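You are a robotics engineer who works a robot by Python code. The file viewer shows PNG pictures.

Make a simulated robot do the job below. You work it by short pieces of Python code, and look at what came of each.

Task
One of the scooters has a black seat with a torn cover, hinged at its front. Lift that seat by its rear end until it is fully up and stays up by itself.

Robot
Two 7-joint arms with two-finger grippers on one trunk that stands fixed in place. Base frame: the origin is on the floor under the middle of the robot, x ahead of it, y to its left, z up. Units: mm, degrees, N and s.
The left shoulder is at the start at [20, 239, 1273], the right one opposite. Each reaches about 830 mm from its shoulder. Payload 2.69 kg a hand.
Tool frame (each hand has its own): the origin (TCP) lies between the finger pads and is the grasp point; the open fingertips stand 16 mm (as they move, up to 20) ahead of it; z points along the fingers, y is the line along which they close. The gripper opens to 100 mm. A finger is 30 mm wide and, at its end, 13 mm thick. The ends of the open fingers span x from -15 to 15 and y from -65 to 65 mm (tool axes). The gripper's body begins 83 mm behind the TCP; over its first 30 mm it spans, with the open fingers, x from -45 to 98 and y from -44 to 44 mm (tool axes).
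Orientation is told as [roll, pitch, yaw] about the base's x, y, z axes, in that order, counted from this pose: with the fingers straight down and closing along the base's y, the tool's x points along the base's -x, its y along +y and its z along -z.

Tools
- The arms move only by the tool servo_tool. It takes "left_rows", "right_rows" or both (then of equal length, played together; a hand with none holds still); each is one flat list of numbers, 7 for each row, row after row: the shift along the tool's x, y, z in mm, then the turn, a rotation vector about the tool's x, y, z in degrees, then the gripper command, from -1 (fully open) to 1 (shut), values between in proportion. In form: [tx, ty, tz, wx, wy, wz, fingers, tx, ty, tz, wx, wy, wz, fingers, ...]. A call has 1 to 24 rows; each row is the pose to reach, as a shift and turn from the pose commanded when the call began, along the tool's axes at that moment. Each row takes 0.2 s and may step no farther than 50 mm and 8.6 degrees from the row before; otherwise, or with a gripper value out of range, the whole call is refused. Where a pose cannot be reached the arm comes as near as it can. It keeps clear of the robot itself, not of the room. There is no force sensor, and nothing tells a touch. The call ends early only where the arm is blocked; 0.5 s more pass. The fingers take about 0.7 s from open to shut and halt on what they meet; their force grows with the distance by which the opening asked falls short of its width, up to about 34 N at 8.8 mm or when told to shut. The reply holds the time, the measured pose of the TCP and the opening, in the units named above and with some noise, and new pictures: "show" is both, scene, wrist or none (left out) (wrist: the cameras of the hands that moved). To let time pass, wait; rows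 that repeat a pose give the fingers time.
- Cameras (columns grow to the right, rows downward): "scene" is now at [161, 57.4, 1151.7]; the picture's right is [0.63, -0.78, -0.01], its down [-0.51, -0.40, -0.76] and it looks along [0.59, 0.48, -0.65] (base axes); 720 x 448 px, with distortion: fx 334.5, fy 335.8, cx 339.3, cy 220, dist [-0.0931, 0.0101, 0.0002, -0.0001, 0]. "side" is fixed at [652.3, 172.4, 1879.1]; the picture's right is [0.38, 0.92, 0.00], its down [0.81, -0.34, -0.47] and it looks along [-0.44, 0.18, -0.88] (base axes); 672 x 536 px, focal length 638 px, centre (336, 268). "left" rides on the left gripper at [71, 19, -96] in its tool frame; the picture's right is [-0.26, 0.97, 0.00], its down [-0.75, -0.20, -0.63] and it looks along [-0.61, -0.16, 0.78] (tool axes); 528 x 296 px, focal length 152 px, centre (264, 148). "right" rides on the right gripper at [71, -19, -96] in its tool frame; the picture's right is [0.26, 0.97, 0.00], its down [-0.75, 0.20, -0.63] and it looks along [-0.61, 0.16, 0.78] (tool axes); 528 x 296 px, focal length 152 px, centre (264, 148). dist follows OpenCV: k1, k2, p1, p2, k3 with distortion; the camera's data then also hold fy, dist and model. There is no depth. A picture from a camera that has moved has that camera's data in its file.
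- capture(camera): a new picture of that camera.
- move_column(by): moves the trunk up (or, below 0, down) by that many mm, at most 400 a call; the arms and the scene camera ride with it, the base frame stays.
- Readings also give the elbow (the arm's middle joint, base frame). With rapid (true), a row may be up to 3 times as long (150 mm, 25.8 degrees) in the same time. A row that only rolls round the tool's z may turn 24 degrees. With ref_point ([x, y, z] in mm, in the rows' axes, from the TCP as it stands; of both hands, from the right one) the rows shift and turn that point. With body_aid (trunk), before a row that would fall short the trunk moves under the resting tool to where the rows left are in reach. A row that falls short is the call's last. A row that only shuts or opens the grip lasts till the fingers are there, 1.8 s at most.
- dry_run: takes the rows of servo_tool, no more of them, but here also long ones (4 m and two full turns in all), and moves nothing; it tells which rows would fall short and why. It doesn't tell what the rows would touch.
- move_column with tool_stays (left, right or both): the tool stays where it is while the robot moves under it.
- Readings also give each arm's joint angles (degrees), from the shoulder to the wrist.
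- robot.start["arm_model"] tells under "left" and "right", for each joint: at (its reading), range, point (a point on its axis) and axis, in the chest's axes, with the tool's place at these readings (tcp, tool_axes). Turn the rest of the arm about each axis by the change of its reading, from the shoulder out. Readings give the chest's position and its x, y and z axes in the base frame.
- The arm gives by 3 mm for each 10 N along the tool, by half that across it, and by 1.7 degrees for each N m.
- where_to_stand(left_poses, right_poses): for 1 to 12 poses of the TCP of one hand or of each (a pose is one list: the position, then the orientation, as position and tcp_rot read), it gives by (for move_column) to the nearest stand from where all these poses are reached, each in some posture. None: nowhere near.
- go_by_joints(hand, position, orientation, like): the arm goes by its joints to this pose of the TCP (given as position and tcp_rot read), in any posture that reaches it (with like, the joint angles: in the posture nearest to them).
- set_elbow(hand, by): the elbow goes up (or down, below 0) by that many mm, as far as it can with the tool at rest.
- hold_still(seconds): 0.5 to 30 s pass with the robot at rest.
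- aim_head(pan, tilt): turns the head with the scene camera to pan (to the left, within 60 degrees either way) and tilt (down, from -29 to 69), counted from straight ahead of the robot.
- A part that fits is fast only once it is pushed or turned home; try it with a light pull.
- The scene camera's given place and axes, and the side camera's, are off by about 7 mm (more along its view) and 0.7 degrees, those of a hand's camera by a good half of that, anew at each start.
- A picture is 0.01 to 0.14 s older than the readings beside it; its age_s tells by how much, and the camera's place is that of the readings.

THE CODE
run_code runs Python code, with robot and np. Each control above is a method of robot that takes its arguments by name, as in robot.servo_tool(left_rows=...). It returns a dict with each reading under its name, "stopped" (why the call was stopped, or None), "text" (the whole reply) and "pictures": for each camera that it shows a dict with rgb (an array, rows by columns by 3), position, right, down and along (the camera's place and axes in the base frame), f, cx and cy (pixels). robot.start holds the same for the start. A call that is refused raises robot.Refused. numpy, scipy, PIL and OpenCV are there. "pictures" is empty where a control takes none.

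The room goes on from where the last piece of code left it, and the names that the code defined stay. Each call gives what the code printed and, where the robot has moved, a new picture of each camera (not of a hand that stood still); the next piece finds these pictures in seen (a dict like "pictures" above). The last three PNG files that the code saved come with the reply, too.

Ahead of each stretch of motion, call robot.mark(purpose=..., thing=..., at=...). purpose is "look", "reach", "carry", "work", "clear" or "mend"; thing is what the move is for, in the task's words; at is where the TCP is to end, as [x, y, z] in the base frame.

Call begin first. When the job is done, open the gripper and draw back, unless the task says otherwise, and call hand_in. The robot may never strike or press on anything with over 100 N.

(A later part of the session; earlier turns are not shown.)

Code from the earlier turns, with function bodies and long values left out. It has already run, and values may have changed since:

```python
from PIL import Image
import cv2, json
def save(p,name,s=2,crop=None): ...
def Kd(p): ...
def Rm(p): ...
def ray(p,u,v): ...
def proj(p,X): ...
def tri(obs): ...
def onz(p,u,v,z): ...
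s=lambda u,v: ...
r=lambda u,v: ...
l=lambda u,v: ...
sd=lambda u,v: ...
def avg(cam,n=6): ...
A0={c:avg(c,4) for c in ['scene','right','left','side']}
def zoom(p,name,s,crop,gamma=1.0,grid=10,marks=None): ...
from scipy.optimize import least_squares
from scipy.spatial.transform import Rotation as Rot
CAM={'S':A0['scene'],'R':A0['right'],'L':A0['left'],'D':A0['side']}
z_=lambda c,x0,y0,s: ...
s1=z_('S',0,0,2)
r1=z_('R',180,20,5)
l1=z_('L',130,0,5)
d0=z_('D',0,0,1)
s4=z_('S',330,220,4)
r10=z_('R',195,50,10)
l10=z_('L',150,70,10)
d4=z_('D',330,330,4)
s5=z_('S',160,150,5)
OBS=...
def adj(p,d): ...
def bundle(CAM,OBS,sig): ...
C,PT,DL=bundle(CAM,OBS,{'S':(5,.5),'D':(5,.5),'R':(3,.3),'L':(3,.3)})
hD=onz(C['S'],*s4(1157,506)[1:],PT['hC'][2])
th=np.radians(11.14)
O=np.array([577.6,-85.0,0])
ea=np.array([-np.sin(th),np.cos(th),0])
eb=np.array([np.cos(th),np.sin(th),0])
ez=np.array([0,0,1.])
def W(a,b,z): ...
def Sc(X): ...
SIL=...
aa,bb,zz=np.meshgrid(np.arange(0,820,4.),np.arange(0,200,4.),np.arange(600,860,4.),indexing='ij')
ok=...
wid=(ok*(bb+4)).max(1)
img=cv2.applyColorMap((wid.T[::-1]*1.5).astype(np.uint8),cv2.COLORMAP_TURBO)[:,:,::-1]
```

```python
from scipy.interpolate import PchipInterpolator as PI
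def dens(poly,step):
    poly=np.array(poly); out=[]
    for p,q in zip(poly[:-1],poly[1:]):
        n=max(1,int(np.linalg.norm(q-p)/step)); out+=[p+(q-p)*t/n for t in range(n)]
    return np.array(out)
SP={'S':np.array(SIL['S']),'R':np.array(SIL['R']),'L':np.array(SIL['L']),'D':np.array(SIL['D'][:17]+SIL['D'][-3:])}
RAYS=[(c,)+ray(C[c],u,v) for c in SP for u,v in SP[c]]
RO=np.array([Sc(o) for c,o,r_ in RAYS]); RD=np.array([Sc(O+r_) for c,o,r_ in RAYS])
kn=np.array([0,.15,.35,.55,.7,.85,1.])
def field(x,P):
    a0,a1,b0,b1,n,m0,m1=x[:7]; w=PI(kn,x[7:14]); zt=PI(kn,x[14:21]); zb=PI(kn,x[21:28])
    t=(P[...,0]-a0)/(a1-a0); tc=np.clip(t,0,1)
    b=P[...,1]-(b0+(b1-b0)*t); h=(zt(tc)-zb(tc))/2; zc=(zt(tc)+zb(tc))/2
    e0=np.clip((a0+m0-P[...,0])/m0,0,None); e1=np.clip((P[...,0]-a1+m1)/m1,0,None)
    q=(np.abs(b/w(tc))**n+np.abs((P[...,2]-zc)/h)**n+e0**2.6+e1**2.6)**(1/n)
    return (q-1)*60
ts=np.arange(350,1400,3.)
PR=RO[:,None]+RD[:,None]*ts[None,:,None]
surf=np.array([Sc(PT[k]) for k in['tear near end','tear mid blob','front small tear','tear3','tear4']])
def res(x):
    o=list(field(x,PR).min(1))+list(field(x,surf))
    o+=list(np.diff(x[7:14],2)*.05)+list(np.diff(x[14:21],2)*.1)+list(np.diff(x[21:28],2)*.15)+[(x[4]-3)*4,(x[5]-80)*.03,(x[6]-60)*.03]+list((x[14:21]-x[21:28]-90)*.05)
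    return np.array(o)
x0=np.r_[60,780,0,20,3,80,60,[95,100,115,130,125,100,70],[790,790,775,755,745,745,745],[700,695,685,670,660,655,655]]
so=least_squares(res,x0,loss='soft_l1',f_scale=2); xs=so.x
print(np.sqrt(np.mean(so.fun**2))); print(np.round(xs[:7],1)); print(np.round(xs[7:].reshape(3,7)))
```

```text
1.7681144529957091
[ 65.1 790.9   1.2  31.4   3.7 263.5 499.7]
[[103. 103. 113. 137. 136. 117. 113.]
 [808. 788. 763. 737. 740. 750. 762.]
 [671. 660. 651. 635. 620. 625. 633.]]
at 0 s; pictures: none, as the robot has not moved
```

```python
AM=robot.start['arm_model']
R0=np.array([[-1,0,0],[0,1,0],[0,0,-1.]])
def rpy2R(rpy): return Rot.from_euler('xyz',rpy,degrees=True).as_matrix()@R0
def R2rpy(R): return Rot.from_matrix(R@R0.T).as_euler('xyz',degrees=True)
def fkc(h,q):
    m=AM[h]; R=np.eye(3); t=np.zeros(3); pts=[]; axs=[]
    for a,p,ax,qi in zip(m['at'],m['point'],m['axis'],q):
        p=np.array(p); ax=np.array(ax)/np.linalg.norm(ax)
        pts.append(R@p+t); axs.append(R@ax)
        Q=Rot.from_rotvec(ax*np.radians(qi-a)).as_matrix()
        t=t+R@(p-Q@p); R=R@Q
    return R@np.array(m['tcp'])+t, R@np.array(m['tool_axes']).T, np.array(pts), np.array(axs)
CH=np.array(robot.start['chest position']); CR=np.array(robot.start['chest axes']).T
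for h in['left','right']:
    p,R,_,_=fkc(h,robot.start[h+'_joint angles']); print(h,CH+CR@p,R2rpy(CR@R),robot.start[h+'_position'])
def ik(h,P,R,dz,q0,it=60,wq=0.0):
    rg=np.array(AM[h]['range']); q=np.array(q0,float)
    Pc=CR.T@(P-CH-[15,0,dz]); Rc=CR.T@R
    mid=rg.mean(1); half=(rg[:,1]-rg[:,0])/2
    for i in range(it):
        p,Rq,pts,axs=fkc(h,q)
        e=np.r_[Pc-p,200*Rot.from_matrix(Rc@Rq.T).as_rotvec()]
        J=np.vstack([np.cross(axs,p-pts).T,200*axs.T])
        Ji=J.T@np.linalg.inv(J@J.T+100*np.eye(6))
        dq=Ji@e
        if i<it-8: dq+=(np.eye(7)-Ji@J)@(-wq*((q-mid)/half)**5)
        dq=np.degrees(dq); dq*=min(1,15/np.abs(dq).max())
        q=np.clip(q+dq,rg[:,0]+1,rg[:,1]-1)
        if wq==0 and np.linalg.norm(e)<.3: break
    return q,np.linalg.norm(e),CH+[15,0,dz]+pts@CR.T
def toolR(yaw,pitch,cam):
    # fingers along +b turned by yaw toward the seat's front, pitched down; closing line upright; cam=+1: camera to the rear
    y_,p_=np.radians([yaw,pitch]); hz=np.cos(y_)*eb+np.sin(y_)*ea
    z=np.cos(p_)*hz-np.sin(p_)*ez; x=np.cross(hz,ez)*cam
    return np.c_[x,np.cross(z,x),z]
HG=W(770.,30.,650.)
def arc(P,R,ang,HG=None,ax=None):
    HG=globals()['HG'] if HG is None else HG; ax=eb if ax is None else ax
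    Q=Rot.from_rotvec(-ax*np.radians(ang)).as_matrix(); return HG+Q@(P-HG),Q@R
print(arc(W(100.,-50.,720.),np.eye(3),95)[0])
rng=np.random.default_rng(0)
for cam in(1,-1):
  for yaw in(0,30):
    for dz in(-200,-300,-400):
        R=toolR(yaw,10,cam); P=W(100.,-40.,730.); best=None
        rg=np.array(AM['left']['range'])
        for tr in range(5):
            q=rng.uniform(rg[:,0]*.7,rg[:,1]*.7); q,e,pts=ik('left',P,R,dz,q,50,.1)
            if e>3: continue
            qs=[q];es=[e]
            for ang in range(10,111,10):
                q,e,_=ik('left',*arc(P,R,ang),dz,q,16,.1); qs.append(q); es.append(e)
            qs=np.array(qs); mg=np.minimum(qs-rg[:,0],rg[:,1]-qs).min()
            sc=mg-max(es)
            if best is None or sc>best[0]: best=(sc,mg,max(es),qs[0].round(),qs[5].round(),qs[-1].round(),pts[3].round())
        print(cam,yaw,dz,best and (round(best[1]),round(best[2]),*best[3:]))
```

```text
left [ 305.06723843  496.86294892 1386.80234382] [-0.15809741 -1.02466267 -0.01010594] [329.6, 495.6, 1381.6]
right [ 340.99039836   20.93696351 1332.06834779] [-0.25610485 -0.95607227 -0.03713646] [365.2, 20.1, 1326.8]
[ 355.0174951   786.54511685 1311.34954573]
1 0 -200 (1, 115, array([ 44.,   7.,  88.,  84., -35.,  91.,  11.]), array([ 88.,  69., 133., 137.,  43.,  84.,  22.]), array([154.,  73., 142.,   3.,  60.,  77., -60.]), array([260., 250., 840.]))
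1 0 -300 (1, 149, array([ 33.,   5., 113.,  99., -46.,  87., -17.]), array([103.,  58., 135., 123.,  51.,  92.,  11.]), array([151.,  72., 134.,  19.,  70.,  82., -44.]), array([219., 242., 707.]))
1 0 -400 (1, 179, array([117., -12.,  45., 109.,  42.,  93.,  56.]), array([151.,  56.,  87., 104.,  69.,  75.,  13.]), array([164.,  59., 112.,   3.,  79.,  75., -45.]), array([321., 154., 998.]))
1 30 -200 (1, 163, array([ 65., -19.,  56.,  52.,  21., 109.,  41.]), array([148.,  54.,  71., 121.,  73.,  93.,  41.]), array([159.,  69., 107.,   6.,  69.,  94., -46.]), array([296., 111., 932.]))
1 30 -300 (1, 192, array([ 91., -22.,  45.,  72.,  53., 109.,  51.]), array([155.,  47.,  73., 104.,  80.,  94.,  28.]), array([163.,  61.,  92.,   3.,  82.,  90., -41.]), array([326.,  99., 957.]))
1 30 -400 (1, 231, array([104., -17.,  55.,  82.,  55., 114.,  46.]), array([157.,  36.,  77.,  80.,  83.,  97.,  14.]), array([165.,  56.,  86.,   7.,  90.,  86., -34.]), array([331., 121., 928.]))
-1 0 -200 (1, 125, array([  86.,  -21.,   27.,   84., -148.,  -93.,   65.]), array([ 163.,   69.,   49.,  137., -135.,  -65.,   42.]), array([ 154.,   73.,  129.,    3., -103.,  -81.,  -57.]), array([ 328.,  111., 1027.]))
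-1 0 -300 (1, 150, array([ 26.,   1., 121.,  99., -52.,  81., 157.]), array([ 90.,  49., 146., 123.,  45., 101., 171.]), array([151.,  72., 138.,  19.,  66.,  83., 135.]), array([188., 223., 688.]))
-1 0 -400 (1, 179, array([ 121.,  -15.,   42.,  109., -135.,  -90.,   60.]), array([ 154.,   55.,   82.,  104., -109.,  -73.,   13.]), array([163.,  60., 107.,   3., -93., -74., -45.]), array([ 308.,  136., 1012.]))
-1 30 -200 None
-1 30 -300 (1, 388, array([  34.,  -16.,  122.,   72.,  118., -104.,  -10.]), array([  85.,  -16.,  146.,  120.,  133., -114.,  -61.]), array([169.,  53., 144.,   4., 159., -90., -48.]), array([216., 128., 729.]))
-1 30 -400 (1, 233, array([ 41., -17., 124.,  82., -61., 110., 155.]), array([119.,  22., 146.,  80.,  25., 114., 169.]), array([169.,  55., 124.,   7.,  37.,  94., 139.]), array([245., 123., 656.]))
at 0 s; pictures: none, as the robot has not moved
```

```python
T=lambda *o:(lambda X,e:(X,np.round(Sc(X)),e))(*tri([(C[c],u,v) for c,u,v in o]))
print('grip end',T(s1(492,147),r1(1062,737)))
print('mirror',T(('S',233,10),('R',415,192),))
print('mirror foot',T(('S',148,20),('L',392,93)))
zoom(A0['left'],'l.png',5,(330,0,528,150),.8)
zoom(A0['right'],'r.png',5,(370,50,528,220),.8)
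rg=np.array(AM['left']['range'])
for cam,q00 in((1,[60,0,70,80,0,95,20]),(1,[117,-12,45,109,42,93,56]),(-1,[86,-21,27,84,-148,-93,65]),(-1,[26,1,121,99,-52,81,157])):
  for dz in(-150,-250,-350):
    R=toolR(0,10,cam); P=W(100.,-45.,690.)
    q,e,pts=ik('left',P,R,dz,q00,50,.1); out=[]
    print(cam,dz,'q0',q.round(),round(e),'elbow',pts[3].round())
    for ang in range(5,106,5):
        q,e,_=ik('left',*arc(P,R,ang),dz,q,14,.1); out.append((ang,round(e),round(np.minimum(q-rg[:,0],rg[:,1]-q).min())))
    print('   ',out[3::4],out[-4:])
print(robot.where_to_stand(left_poses=[[*arc(P,toolR(0,10,1),a)[0],*R2rpy(arc(P,toolR(0,10,1),a)[1])] for a in(0,20,40,60,80,95)])['text'])
```

```text
grip end (array([648.9, 729.4, 913.4]), array([785., 227., 913.]), [1.7, 1.7])
mirror (array([ 656.5,  749.5, 1044.7]), array([ 804.,  239., 1045.]), [1.4, 1.4])
mirror foot (array([ 498.1,  826.8, 1043.9]), array([ 910.,   98., 1044.]), [2.5, 2.5])
1 -150 q0 [ 46.  -1.  71.  63. -26.  88.  31.] 0 elbow [261. 207. 894.]
    [(20, 0, 14), (40, 2, 1), (60, 0, 6), (80, 0, 39), (100, 0, 35)] [(90, 0, 42), (95, 0, 41), (100, 0, 35), (105, 32, 5)]
1 -250 q0 [ 55.   6.  75.  86. -22.  98.  20.] 0 elbow [297. 244. 833.]
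    [(20, 0, 7), (40, 0, 6), (60, 0, 19), (80, 0, 37), (100, 20, 1)] [(90, 0, 31), (95, 0, 26), (100, 20, 1), (105, 60, 1)]
1 -350 q0 [ 67.   8.  78. 101. -12. 107.  14.] 0 elbow [329. 257. 790.]
    [(20, 0, 2), (40, 0, 16), (60, 0, 36), (80, 0, 25), (100, 63, 14)] [(90, 0, 14), (95, 30, 14), (100, 63, 14), (105, 97, 15)]
1 -150 q0 [ 61. -11.  42.  63.   3.  92.  49.] 0 elbow [298. 161. 951.]
    [(20, 0, 8), (40, 2, 1), (60, 0, 6), (80, 0, 38), (100, 0, 34)] [(90, 0, 37), (95, 0, 36), (100, 0, 34), (105, 32, 5)]
1 -250 q0 [ 79.  -9.  42.  86.  15. 100.  51.] 0 elbow [341. 169. 944.]
    [(20, 0, 11), (40, 0, 6), (60, 0, 19), (80, 0, 30), (100, 19, 1)] [(90, 0, 29), (95, 0, 25), (100, 19, 1), (105, 59, 1)]
1 -350 q0 [ 98. -10.  44. 101.  29. 101.  54.] 0 elbow [348. 163. 948.]
    [(20, 0, 19), (40, 0, 17), (60, 0, 24), (80, 0, 23), (100, 63, 14)] [(90, 0, 13), (95, 30, 13), (100, 63, 14), (105, 97, 14)]
-1 -150 q0 [  68.  -22.   20.   63. -153.  -88.   64.] 9 elbow [299. 110. 988.]
    [(20, 0, 11), (40, 2, 1), (60, 0, 6), (80, 0, 30), (100, 0, 32)] [(90, 0, 33), (95, 0, 34), (100, 0, 32), (105, 32, 5)]
-1 -250 q0 [  88.  -22.   27.   86. -147.  -93.   66.] 0 elbow [328. 107. 989.]
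    [(20, 0, 18), (40, 0, 6), (60, 0, 18), (80, 0, 27), (100, 20, 2)] [(90, 0, 27), (95, 0, 24), (100, 20, 2), (105, 60, 2)]
-1 -350 q0 [ 106.  -19.   35.  101. -141.  -94.   64.] 0 elbow [330. 119. 982.]
    [(20, 0, 19), (40, 0, 16), (60, 0, 20), (80, 0, 21), (100, 63, 13)] [(90, 0, 13), (95, 30, 12), (100, 63, 13), (105, 96, 13)]
-1 -150 q0 [ 12.  -9. 134.  64. -84.  56. 171.] 60 elbow [119. 171. 818.]
    [(20, 0, 10), (40, 16, 1), (60, 140, 1), (80, 8, 1), (100, 0, 35)] [(90, 0, 17), (95, 0, 27), (100, 0, 35), (105, 32, 5)]
-1 -250 q0 [ 18.  -0. 122.  86. -62.  71. 170.] 0 elbow [151. 215. 722.]
    [(20, 0, 11), (40, 20, 1), (60, 96, 1), (80, 6, 1), (100, 20, 1)] [(90, 0, 15), (95, 0, 26), (100, 20, 1), (105, 60, 1)]
-1 -350 q0 [ 23.  -0. 124. 101. -54.  79. 154.] 0 elbow [176. 213. 633.]
    [(20, 0, 7), (40, 18, 1), (60, 53, 1), (80, 0, 6), (100, 64, 15)] [(90, 0, 15), (95, 31, 15), (100, 64, 15), (105, 99, 16)]
by: -200.0
at 0 s; pictures: scene, side, l.png, r.png
```

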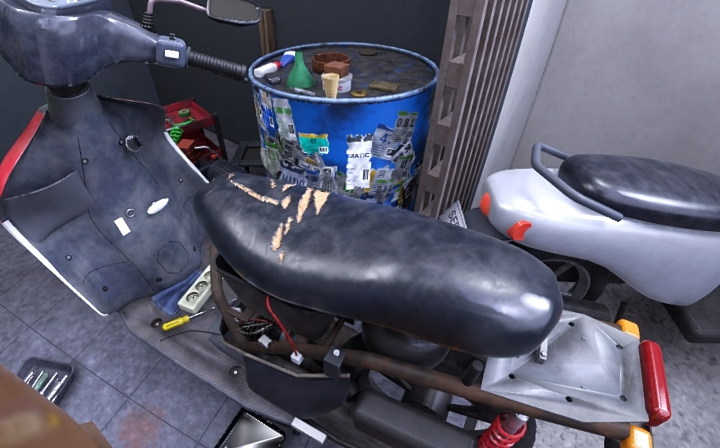

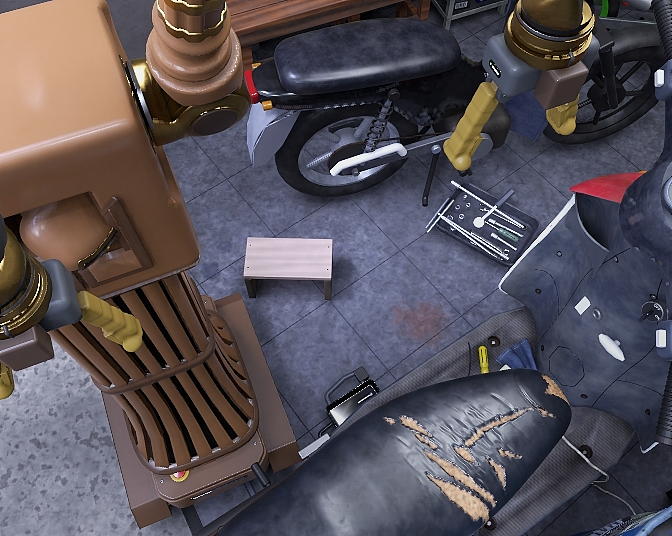

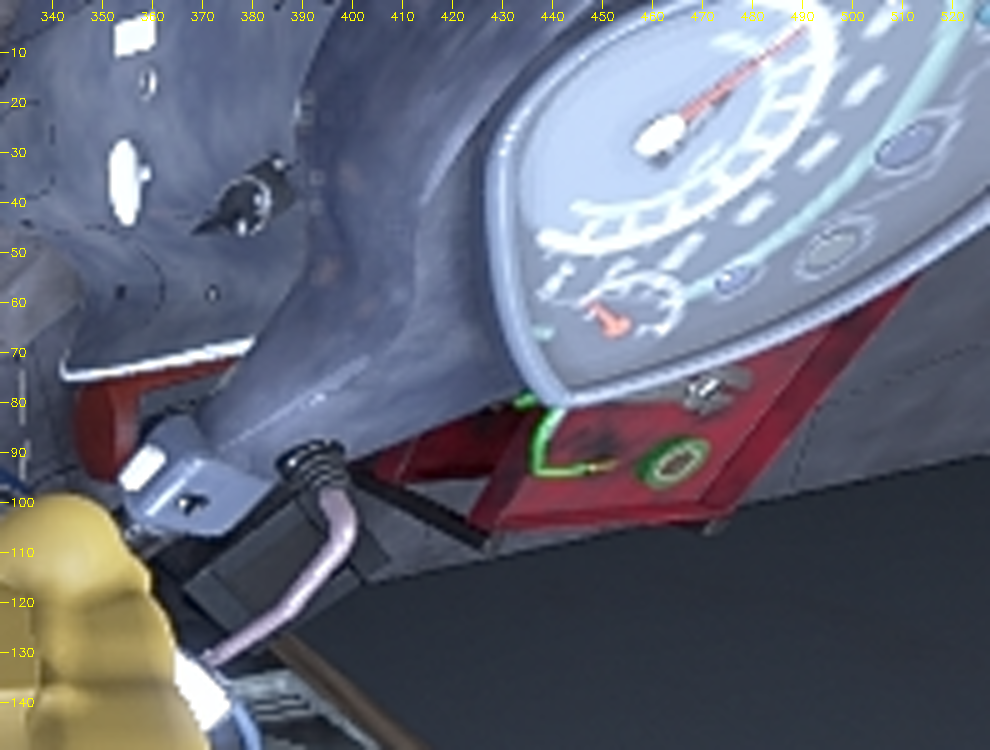

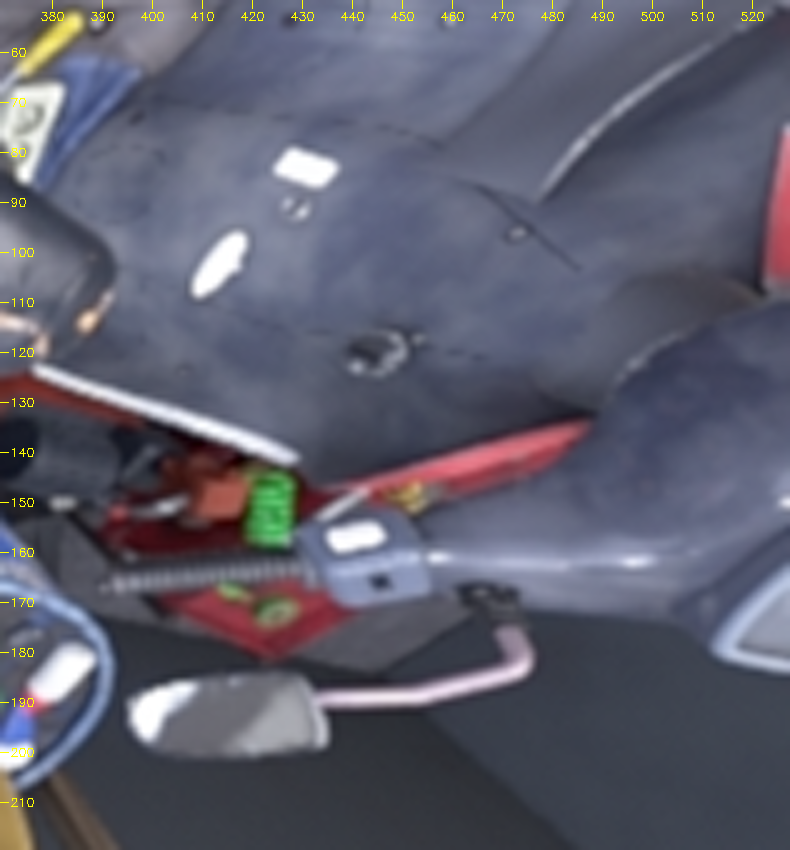

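```python
st=robot.start
robot.mark(purpose='reach',thing='rear end of the torn black seat',at=[330,496,1132])
o=robot.move_column(by=-250); print(o['text'])
robot.mark(purpose='look',thing='gap under the rear end of the seat',at=[330,496,1132])
o=robot.aim_head(pan=24,tilt=22); print(o['text'])
A1={c:avg(c,4) for c in ['scene','right','left']}
zoom(A1['scene'],'s.png',2,(0,0,720,448),.7,20)
```

```text
clock: 3.5
left_position: [328.8, 495.0, 1132.3]
left_tcp_rot: [-0.2, 0.0, 0.1]
left_opening: 100.0
left_joint angles: [163.9, -1.0, -54.8, 84.5, 14.6, -86.5, -54.4]
left_elbow: [125.8, 257.1, 1326.6]
right_position: [363.5, 19.7, 1077.3]
right_tcp_rot: [-0.3, 0.1, 0.1]
right_opening: 100.2
right_joint angles: [141.9, 8.0, 73.9, 87.1, 140.5, 88.3, -109.3]
right_elbow: [229.2, -256.2, 1273.7]
trunk travel left (down, up): [-250.0, 440.0]
chest position: [18.3, 0.7, 1023.6]
chest axes: [[0.9999, 0.0, -0.0172], [0.0, 1.0, 0.0], [0.0172, 0.0, 0.9999]]
head pan, tilt: [38.9, 39.9]
clock: 4.7
left_position: [328.3, 494.9, 1129.1]
left_tcp_rot: [-0.2, 0.0, 0.1]
left_opening: 100.0
left_joint angles: [163.9, -1.1, -54.7, 84.7, 14.6, -86.3, -54.4]
left_elbow: [127.7, 257.3, 1329.6]
right_position: [363.4, 18.8, 1075.7]
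right_tcp_rot: [-0.3, 0.1, 0.1]
right_opening: 100.2
right_joint angles: [141.9, 8.0, 73.8, 87.4, 140.5, 88.1, -109.2]
right_elbow: [222.9, -255.1, 1271.5]
trunk travel left (down, up): [-250.0, 440.0]
chest position: [18.3, 0.8, 1023.8]
chest axes: [[0.9999, 0.0, -0.0172], [0.0, 1.0, -0.0001], [0.0172, 0.0001, 0.9999]]
head pan, tilt: [23.9, 22.0]
at 5 s; pictures: scene, right, left, side, s.png
```

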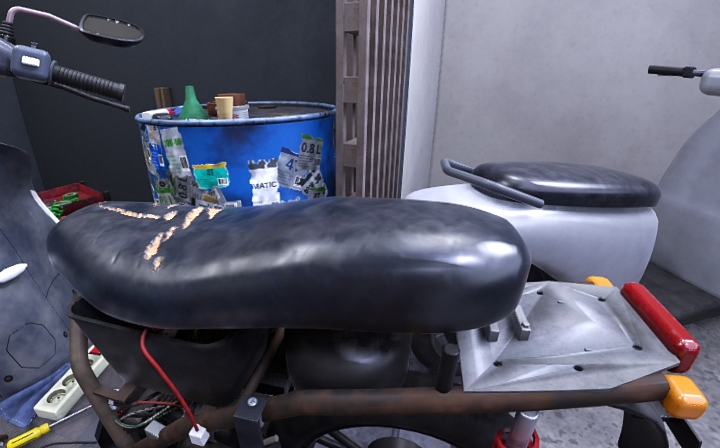

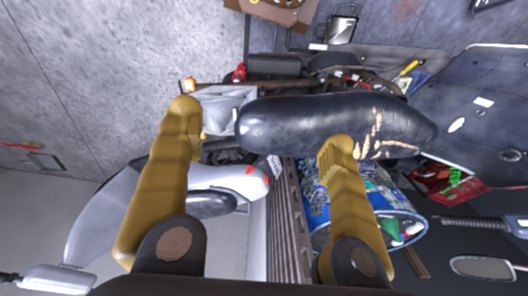

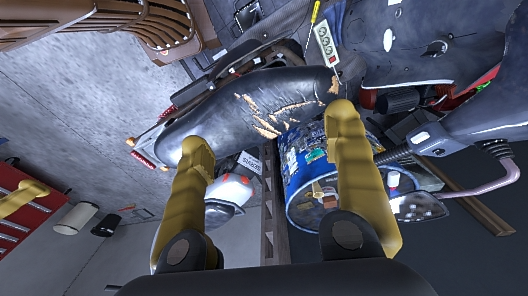

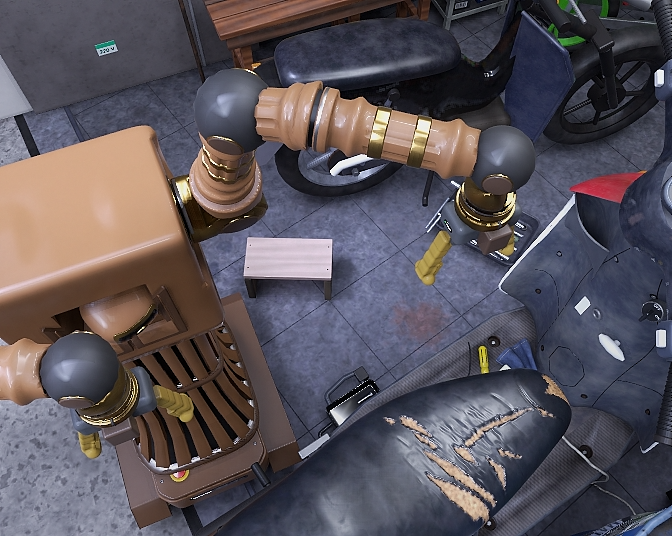

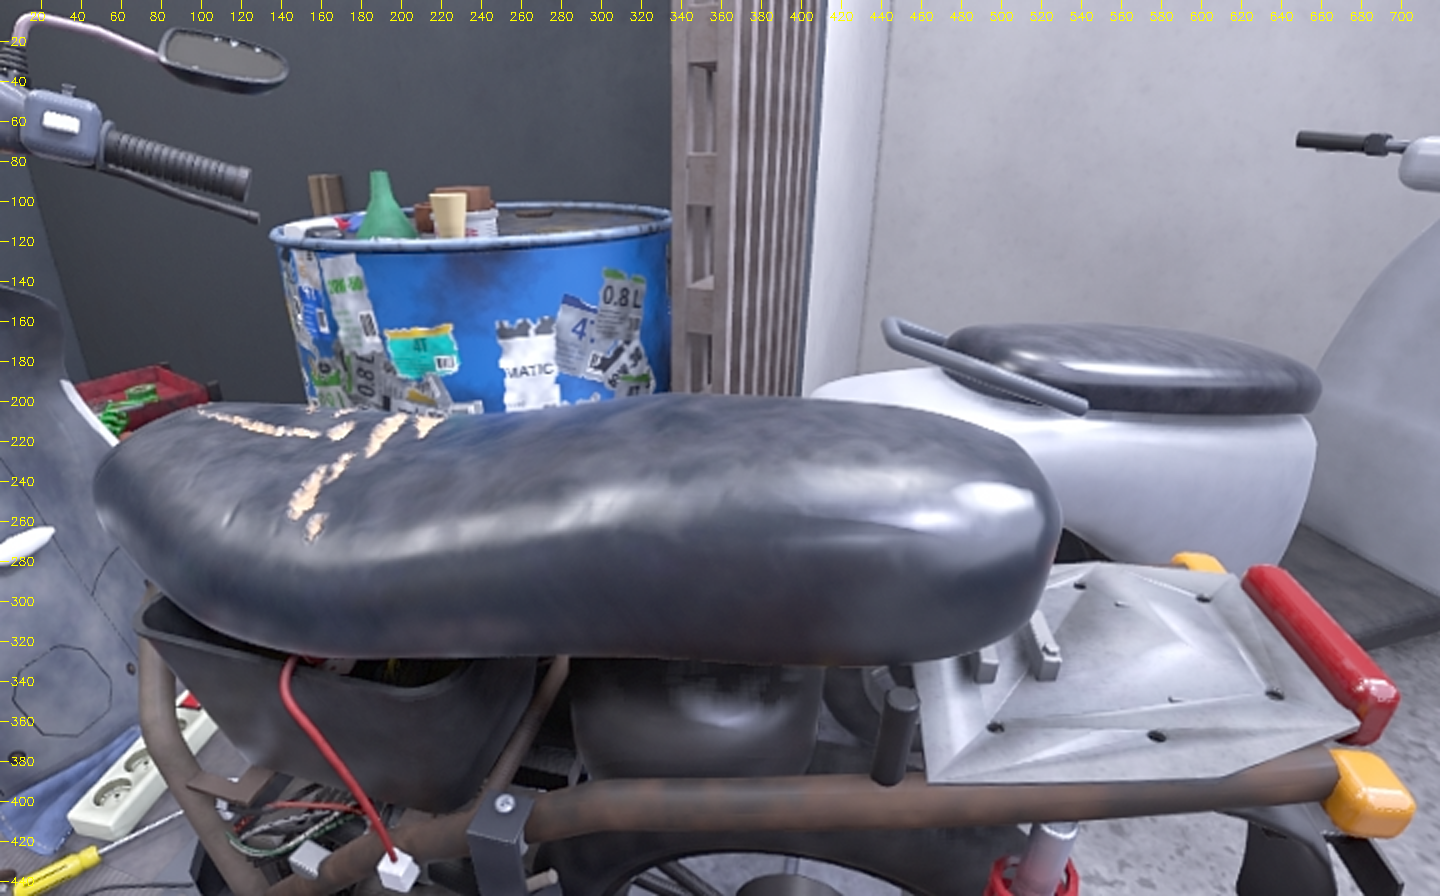

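```python
t2=z_('T',0,0,2)
CAM['T']=A1['scene']
for k,p in {'tear near end':(316,527),'tear mid blob':(341,431),'bracket bolt':(505,803),'white connector':(399,872),'hA':(996,728),'hB':(1157,736),'hC':(1275,693),'hE':(1080,585),'plate corner':(928,782),'post top':(904,698),'switch':(61,121),'near orange':(1370,793),'latch':(1047,655)}.items():
    OBS[k]=[o for o in OBS[k] if o[0]!='T']+[t2(*p)]
OBS['hD']=[s4(1157,506),t2(1204,597)]
C,PT,DL=bundle(CAM,OBS,{'S':(5,.5),'T':(5,.5),'D':(5,.5),'R':(3,.3),'L':(3,.3)})
for k,v in PT.items(): print(k,np.round(Sc(v)))
SP['T']=np.array([t2(*p)[1:] for p in[(93,490),(100,465),(125,438),(165,414),(200,403),(260,403),(340,408),(420,413),(500,411),(580,402),(660,394),(740,394),(820,398),(900,405),(960,418),(1005,436),(1035,465),(1055,498),(1062,530),(1056,565),(1045,597),(1025,625),(995,645),(950,658),(890,665),(830,666),(760,663),(680,660),(600,657),(520,657),(440,659),(360,660),(290,655),(240,643),(195,620),(155,585),(120,548),(100,518)]])
RAYS=[(c,)+ray(C[c],u,v) for c in SP for u,v in SP[c]]
RO=np.array([Sc(o) for c,o,r_ in RAYS]); RD=np.array([Sc(O+r_) for c,o,r_ in RAYS])
ts=np.arange(250,1400,3.); PR=RO[:,None]+RD[:,None]*ts[None,:,None]
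surf=np.array([Sc(PT[k]) for k in['tear near end','tear mid blob','front small tear','tear3','tear4']])
def res(x):
    o=list(field(x,PR).min(1))+list(field(x,surf))
    o+=list(np.diff(x[7:14],2)*.05)+list(np.diff(x[14:21],2)*.1)+list(np.diff(x[21:28],2)*.1)+[(x[4]-3)*4,(x[5]-80)*.03,(x[6]-60)*.03]
    return np.array(o)
so=least_squares(res,x0,loss='soft_l1',f_scale=2); xs=so.x
print(np.sqrt(np.mean(so.fun**2))); print(np.round(xs[:7],1)); print(np.round(xs[7:].reshape(3,7)))
import matplotlib; matplotlib.use('Agg'); import matplotlib.pyplot as plt
fig,ax=plt.subplots(2,3,figsize=(15,10))
for A_,a in zip(ax.ravel(),(80,100,120,150,250,480)):
    B,Z=np.meshgrid(np.arange(-160,160,2.),np.arange(600,830,2.))
    A_.contour(B,Z,field(xs,np.stack([B*0+a,B,Z],-1)),[0]); A_.set_title(str(a)); A_.set_aspect(1); A_.grid()
    for c,col in zip('STRLD','rgbmk'):
        m=np.zeros((2400,3000),np.uint8); poly=SIL[c] if c=='D' else SP[c]
        cv2.fillPoly(m,[np.round((np.array(poly)+.5)*4).astype(np.int32)],1)
        uv=np.round((proj(C[c],W(B.ravel()*0+a,B.ravel(),Z.ravel()))+.5)*4).astype(int)
        v=m[np.clip(uv[:,1],0,2399),np.clip(uv[:,0],0,2999)].reshape(B.shape)
        if c!='D' or a>300: A_.contour(B,Z,v,[.5],colors=col,linewidths=.7)
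plt.tight_layout(); plt.savefig('sec.png',dpi=90)
zoom(A1['scene'],'s.png',6,(400,230,620,420),.6,20)
zoom(A1['scene'],'s2.png',6,(30,190,250,400),.5,20)
```

```text
rms 0.46063145998450045
S [ 0.12 -0.6  -0.18 -0.41 -0.16 -0.22]
R [ 1.48  0.15 -0.2  -0.01 -0.17  0.06]
L [-0.79  0.91  0.66  0.07  0.31 -0.06]
D [-2.35 -0.9  -0.99  0.31  0.09  0.3 ]
T [ 0.44 -1.42 -0.07 -0.15  0.06 -0.34]
tear near end [491. -79. 730.]
tear mid blob [565.  43. 738.]
front small tear [733.  66. 739.]
tear3 [631.  87. 736.]
tear4 [597.  97. 732.]
bracket bolt [ 365. -119.  575.]
white connector [ 455. -128.  484.]
near orange [-98. -97. 653.]
far orange [-92.  96. 665.]
floor bolt [ 639. -169.  304.]
floor bolt2 [ 934. -171.  310.]
floor bolt3 [938. 170. 303.]
screwdriver [ 878. -146.  324.]
white oval [1025.   28.  574.]
white sticker [1043.  -80.  573.]
switch [848.  88. 987.]
hA [ 82. -60. 637.]
hB [  2. -71. 654.]
hC [-68. -47. 670.]
hE [  2.  69. 656.]
plate corner [ 123. -100.  631.]
post top [143. -92. 679.]
shock top [  53. -109.  618.]
latch [ 49. -21. 662.]
hD [-67.  42. 672.]
2.0650000150783465
[ 71.8 800.7  -6.5  36.5   3.2 770.6 462.1]
[[171. 137. 129. 144. 137. 117. 113.]
 [848. 816. 784. 745. 742. 759. 777.]
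 [647. 648. 645. 628. 607. 596. 586.]]
Traceback (most recent call last):
  File "code10", line 20, in <module>
    import matplotlib; matplotlib.use('Agg'); import matplotlib.pyplot as plt
    ^^^^^^^^^^^^^^^^^
ModuleNotFoundError: No module named 'matplotlib'
at 5 s; pictures: none, as the robot has not moved
```

```python
MS={}
for c in 'STRLD':
    m=np.zeros((2400,3000),np.uint8); poly=SIL[c] if c=='D' else SP[c]
    cv2.fillPoly(m,[np.round((np.array(poly)+.5)*4).astype(np.int32)],1); MS[c]=m
tiles=[]
for a in(80,100,120,150,250,480):
    B,Z=np.meshgrid(np.arange(-160,160,2/3),np.arange(830,590,-2/3))
    im=np.full(B.shape+(3,),255,np.uint8)
    for b in range(-150,160,50): im[:,int((b+160)*1.5)]=200; cv2.putText(im,str(b),(int((b+160)*1.5),355),0,.4,(0,0,0))
    for z in range(600,830,50): im[int((830-z)*1.5)]=200; cv2.putText(im,str(z),(0,int((830-z)*1.5)),0,.4,(0,0,0))
    def dr(v,col): cv2.drawContours(im,cv2.findContours(v.astype(np.uint8),cv2.RETR_LIST,cv2.CHAIN_APPROX_NONE)[0],-1,col,1)
    dr(field(xs,np.stack([B*0+a,B,Z],-1))<0,(0,0,0))
    for c,col in zip('STRLD',[(255,0,0),(0,170,0),(0,0,255),(255,0,255),(200,150,0)]):
        uv=np.round((proj(C[c],W(B.ravel()*0+a,B.ravel(),Z.ravel()))+.5)*4).astype(int)
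        v=MS[c][np.clip(uv[:,1],0,2399),np.clip(uv[:,0],0,2999)].reshape(B.shape)
        if c!='D' or a>300: dr(v,col)
    cv2.putText(im,'a=%d'%a,(200,20),0,.6,(0,0,0)); tiles.append(im)
Image.fromarray(np.vstack([np.hstack(tiles[:3]),np.hstack(tiles[3:])])).save('sec.png')
zoom(A1['scene'],'s.png',6,(400,230,620,420),.6,20)
zoom(A1['scene'],'s2.png',6,(30,190,250,400),.5,20)
```

```text
at 5 s; pictures: sec.png, s.png, s2.png
```

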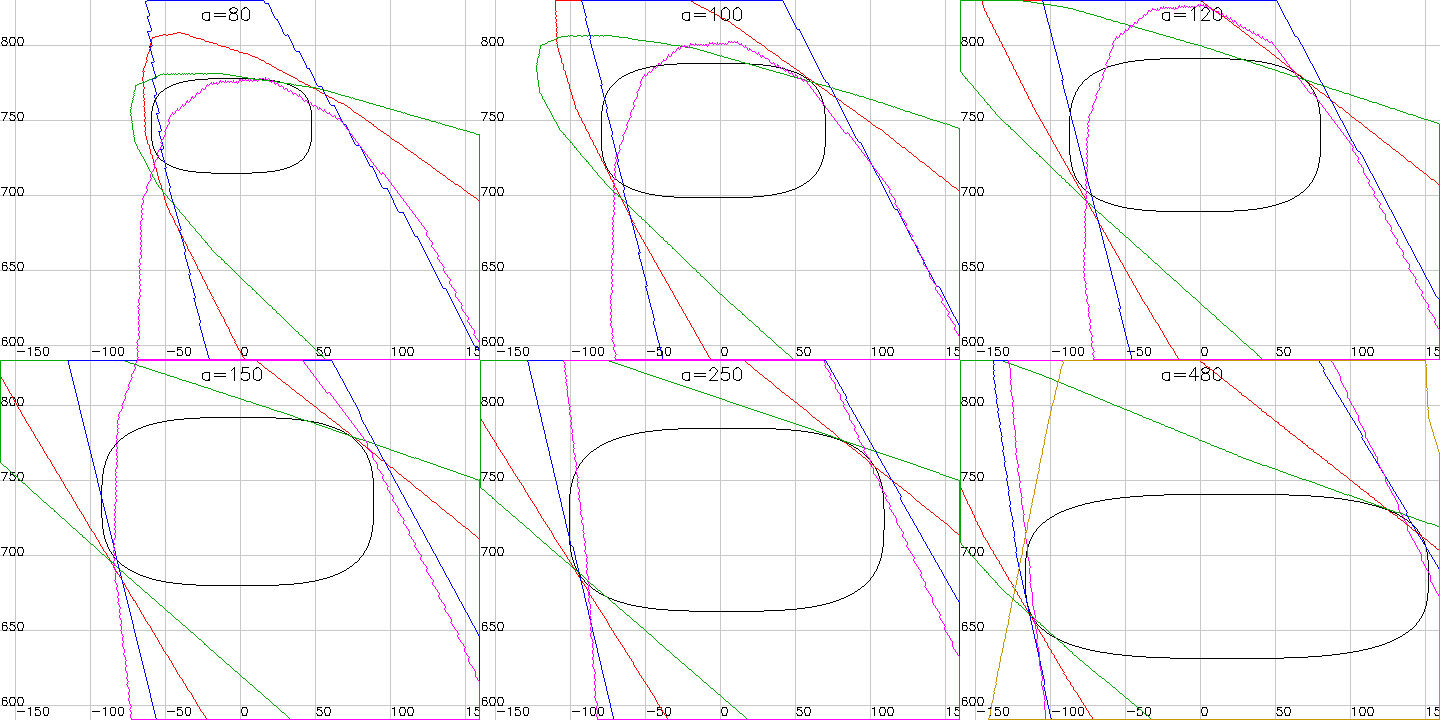

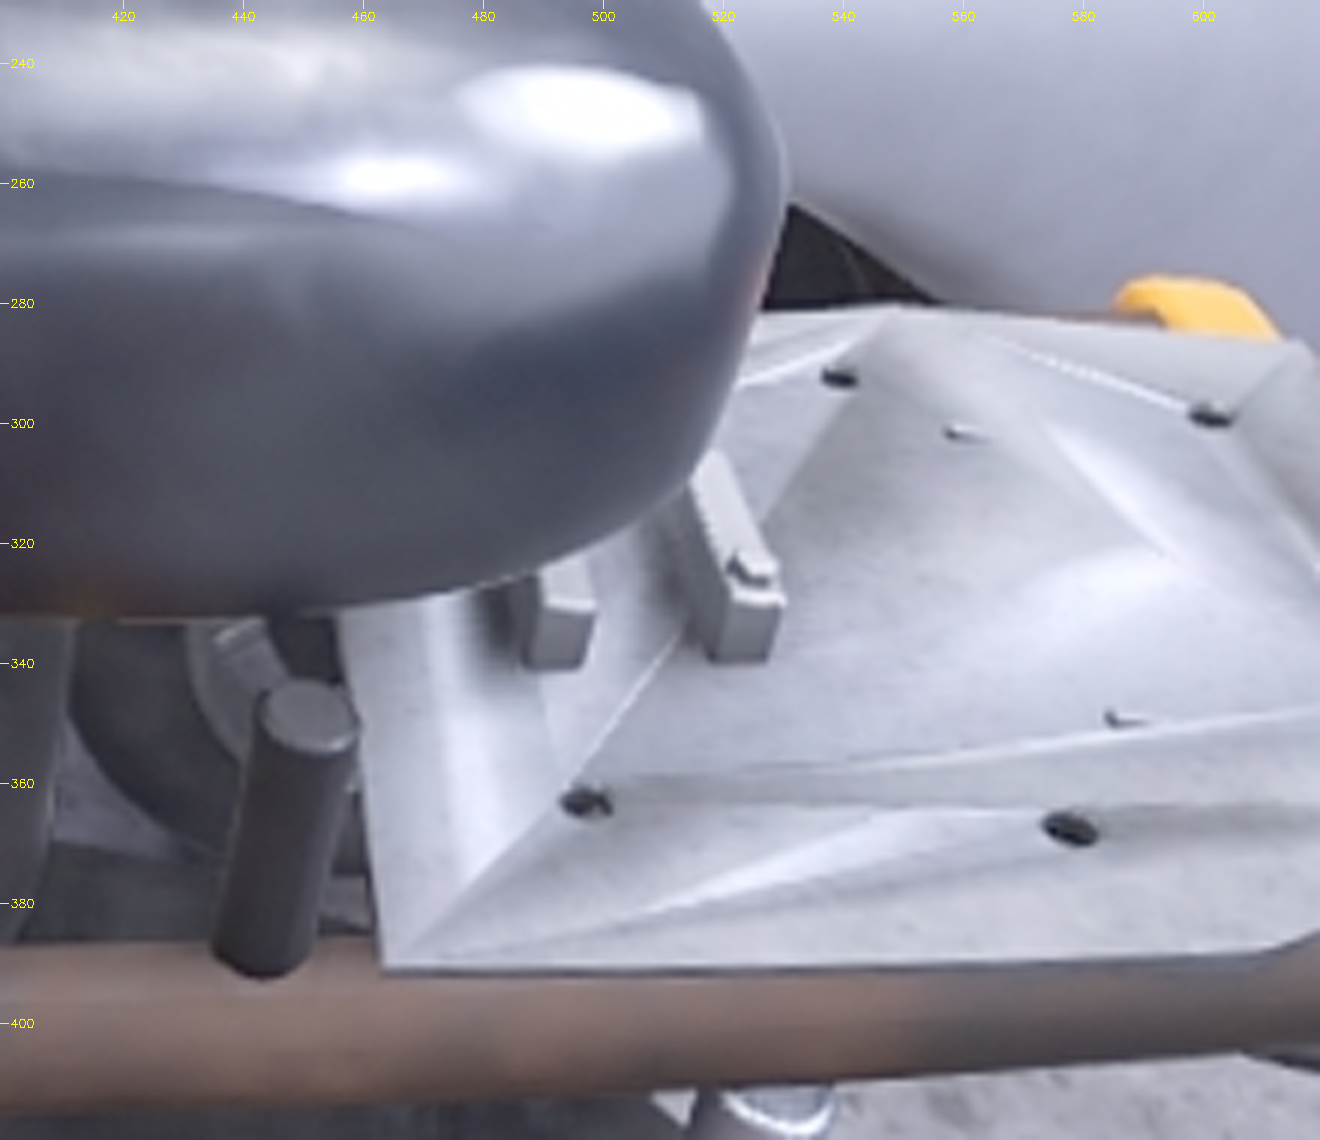

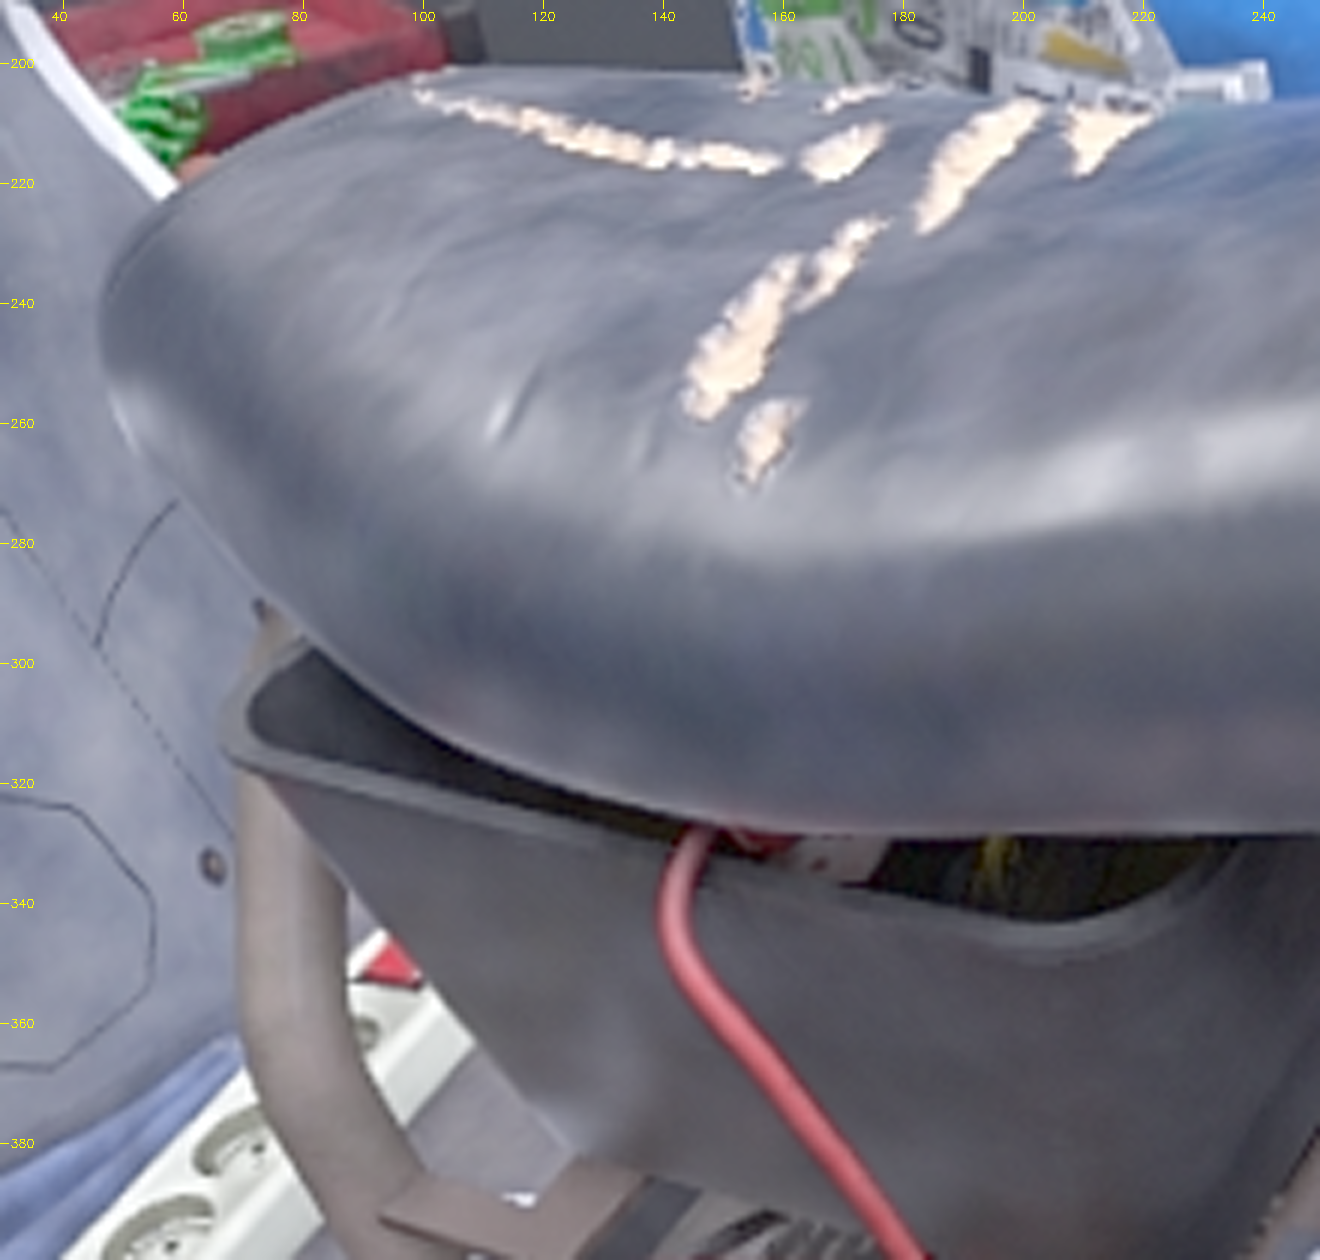

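```python
from scipy.spatial.transform import Slerp
cur=o
CH=np.array(cur['chest position'])
def pose(o,h): return np.array(o[h+'_position'],float),rpy2R(o[h+'_tcp_rot'])
def rows(P0_,R0_,poses,g):
    out=[]
    for i,(P,R) in enumerate(poses):
        out+=list(R0_.T@(P-P0_))+list(np.degrees(Rot.from_matrix(R0_.T@R).as_rotvec()))+[g if np.isscalar(g) else g[i]]
    return [float(v) for v in out]
PL,RL=pose(cur,'left'); PRr,RRr=pose(cur,'right')
def bez(pts,t):
    p=np.array(pts,float)
    while len(p)>1: p=p[:-1]*(1-t)+p[1:]*t
    return p[0]
HG=W(760.,30.,645.)
for cam in(1,-1):
    Rg=toolR(0,0,cam); Pp=W(100.,-135.,745.); Pg=W(100.,-42.,742.)
    sl=Slerp([0,1],Rot.from_matrix([RL,Rg]))
    print('cam',cam,'turn',np.degrees(Rot.from_matrix(RL.T@Rg).magnitude()),Pp,R2rpy(Rg))
    path=[(bez([PL,[450,300,1050],[440,0,920],Pp],t),sl(t).as_matrix()) for t in np.linspace(0,1,11)[1:]]
    q=np.array(cur['left_joint angles'])
    for P,R in path+[(Pg,Rg)]+[arc(Pg,Rg,a) for a in range(15,91,15)]:
        q,e,pts=ik('left',P,R,0,q,25,.05); print('  ',P.round(),q.round(),round(e),pts[3].round())
    d=robot.dry_run(left_rows=rows(PL,RL,path+[(Pg,Rg)]+[arc(Pg,Rg,a) for a in range(10,91,10)],-1)); print(d['text'])
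```

```text
cam 1 turn 126.46531300979218 [425.8229683  -12.96714188 745.        ] [-90.     0.   101.14]
   [ 361.  434. 1104.] [162.  -8. -53.  94.  30. -81. -48.] 0 [ 150.  219. 1325.]
   [ 387.  368. 1076.] [163. -15. -49. 107.  44. -74. -43.] 0 [ 142.  177. 1322.]
   [ 406.  302. 1044.] [167. -21. -40. 120.  60. -63. -40.] 0 [ 122.  144. 1320.]
   [ 419.  236. 1010.] [169. -22. -25. 132.  81. -49. -43.] 24 [ 116.  131. 1317.]
   [428. 173. 973.] [169. -19.  -5. 141. 121. -34. -65.] 38 [ 119.  140. 1320.]
   [433. 115. 933.] [167. -22.  11. 143. 163. -43. -85.] 26 [ 126.  114. 1307.]
   [434.  66. 890.] [158. -22.  26. 143. 163. -67. -97.] 176 [ 168.  107. 1286.]
   [433.  26. 845.] [  80.   18.   70.  132.  163. -110. -171.] 83 [344. 306. 972.]
   [430.  -1. 796.] [  67.    8.   69.  116.  162. -114. -171.] 13 [326. 259. 890.]
   [426. -13. 745.] [  49.    4.   75.   99.  140. -114. -171.] 1 [271. 236. 807.]
   [517.   5. 742.] [  52.    7.   81.   89.  144.  -99. -168.] 0 [285. 252. 823.]
   [508.  52. 910.] [  65.   18.   92.  117.  155. -109. -171.] 0 [319. 310. 893.]
   [ 491.  139. 1059.] [  70.   29.  117.  135.  163. -110. -171.] 40 [314. 373. 939.]
   [ 466.  262. 1180.] [  69.   39.  146.  142.  163. -107. -171.] 116 [285. 428. 953.]
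   [ 437.  411. 1265.] [  82.   77.  146.  143.  163.  -92. -153.] 260 [ 127.  549. 1034.]
   [ 404.  577. 1308.] [ 32. 144. 146. 100. 163.   8. -44.] 72 [ -79.  444. 1250.]
   [ 371.  748. 1305.] [ 31. 124. 146.  63. 163.  35. -49.] 98 [ -33.  517. 1178.]
left hand would fall short: row 4, 5, 6, 7, 8, 9, 10, 11, 12, 13, 14, 15, 16, 17, 19 (row 4: the arm would meet the robot's body; short by 29.0 mm and 5.0 degrees; another posture of the arm reaches the last pose; with body_aid the robot looks for a place from which the rows are in reach)
cam -1 turn 113.9746503303732 [425.8229683  -12.96714188 745.        ] [ 9.00000000e+01  1.27222187e-14 -7.88600000e+01]
   [ 361.  434. 1104.] [163. -14. -50.  99.  22. -72. -57.] 0 [ 141.  185. 1324.]
   [ 387.  368. 1076.] [169. -22. -36. 111.  24. -56. -54.] 3 [ 113.  135. 1320.]
   [ 406.  302. 1044.] [169. -22. -17. 121.  17. -39. -41.] 66 [ 117.  127. 1315.]
   [ 419.  236. 1010.] [169. -22.   4. 128. -10. -25.  -8.] 90 [ 117.  117. 1311.]
   [428. 173. 973.] [169. -22.  21. 129. -60. -26.  48.] 50 [ 115.  109. 1309.]
   [433. 115. 933.] [157. -14.  38. 127. -92. -55.  77.] 0 [ 174.  143. 1299.]
   [434.  66. 890.] [ 138.  -17.   45.  122. -105.  -79.   83.] 0 [ 249.  127. 1236.]
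   [433.  26. 845.] [ 121.  -21.   46.  116. -117.  -97.   81.] 0 [ 294.  103. 1155.]
   [430.  -1. 796.] [ 102.  -22.   42.  108. -134. -112.   74.] 3 [ 321.  100. 1063.]
   [426. -13. 745.] [  89.  -22.   33.   99. -147. -114.   67.] 28 [324. 104. 992.]
   [517.   5. 742.] [  92.  -22.   27.   89. -149. -102.   66.] 1 [ 326.  106. 1006.]
   [508.  52. 910.] [ 122.  -11.   38.  117. -143. -101.   79.] 0 [ 310.  160. 1169.]
   [ 491.  139. 1059.] [ 147.   13.   41.  134. -143.  -89.   81.] 0 [ 224.  291. 1279.]
   [ 466.  262. 1180.] [ 164.   51.   44.  137. -142.  -75.   59.] 0 [ 114.  475. 1230.]
   [ 437.  411. 1265.] [ 158.   81.   70.  124. -127.  -68.   26.] 0 [  71.  553. 1095.]
   [ 404.  577. 1308.] [ 152.   89.   87.  100. -109.  -62.    3.] 0 [  49.  562. 1053.]
   [ 371.  748. 1305.] [148.  86.  96.  61. -91. -62. -22.] 0 [  57.  559. 1072.]
left hand would fall short: row 3, 4, 5, 6, 7, 8, 9, 10, 11, 12, 13, 14, 15, 16, 17, 18, 19, 20 (row 3: the arm would meet the robot's body; short by 67.0 mm and 10.0 degrees; another posture of the arm reaches the last pose; with body_aid the robot looks for a place from which the rows are in reach)
at 5 s; pictures: scene, side
```

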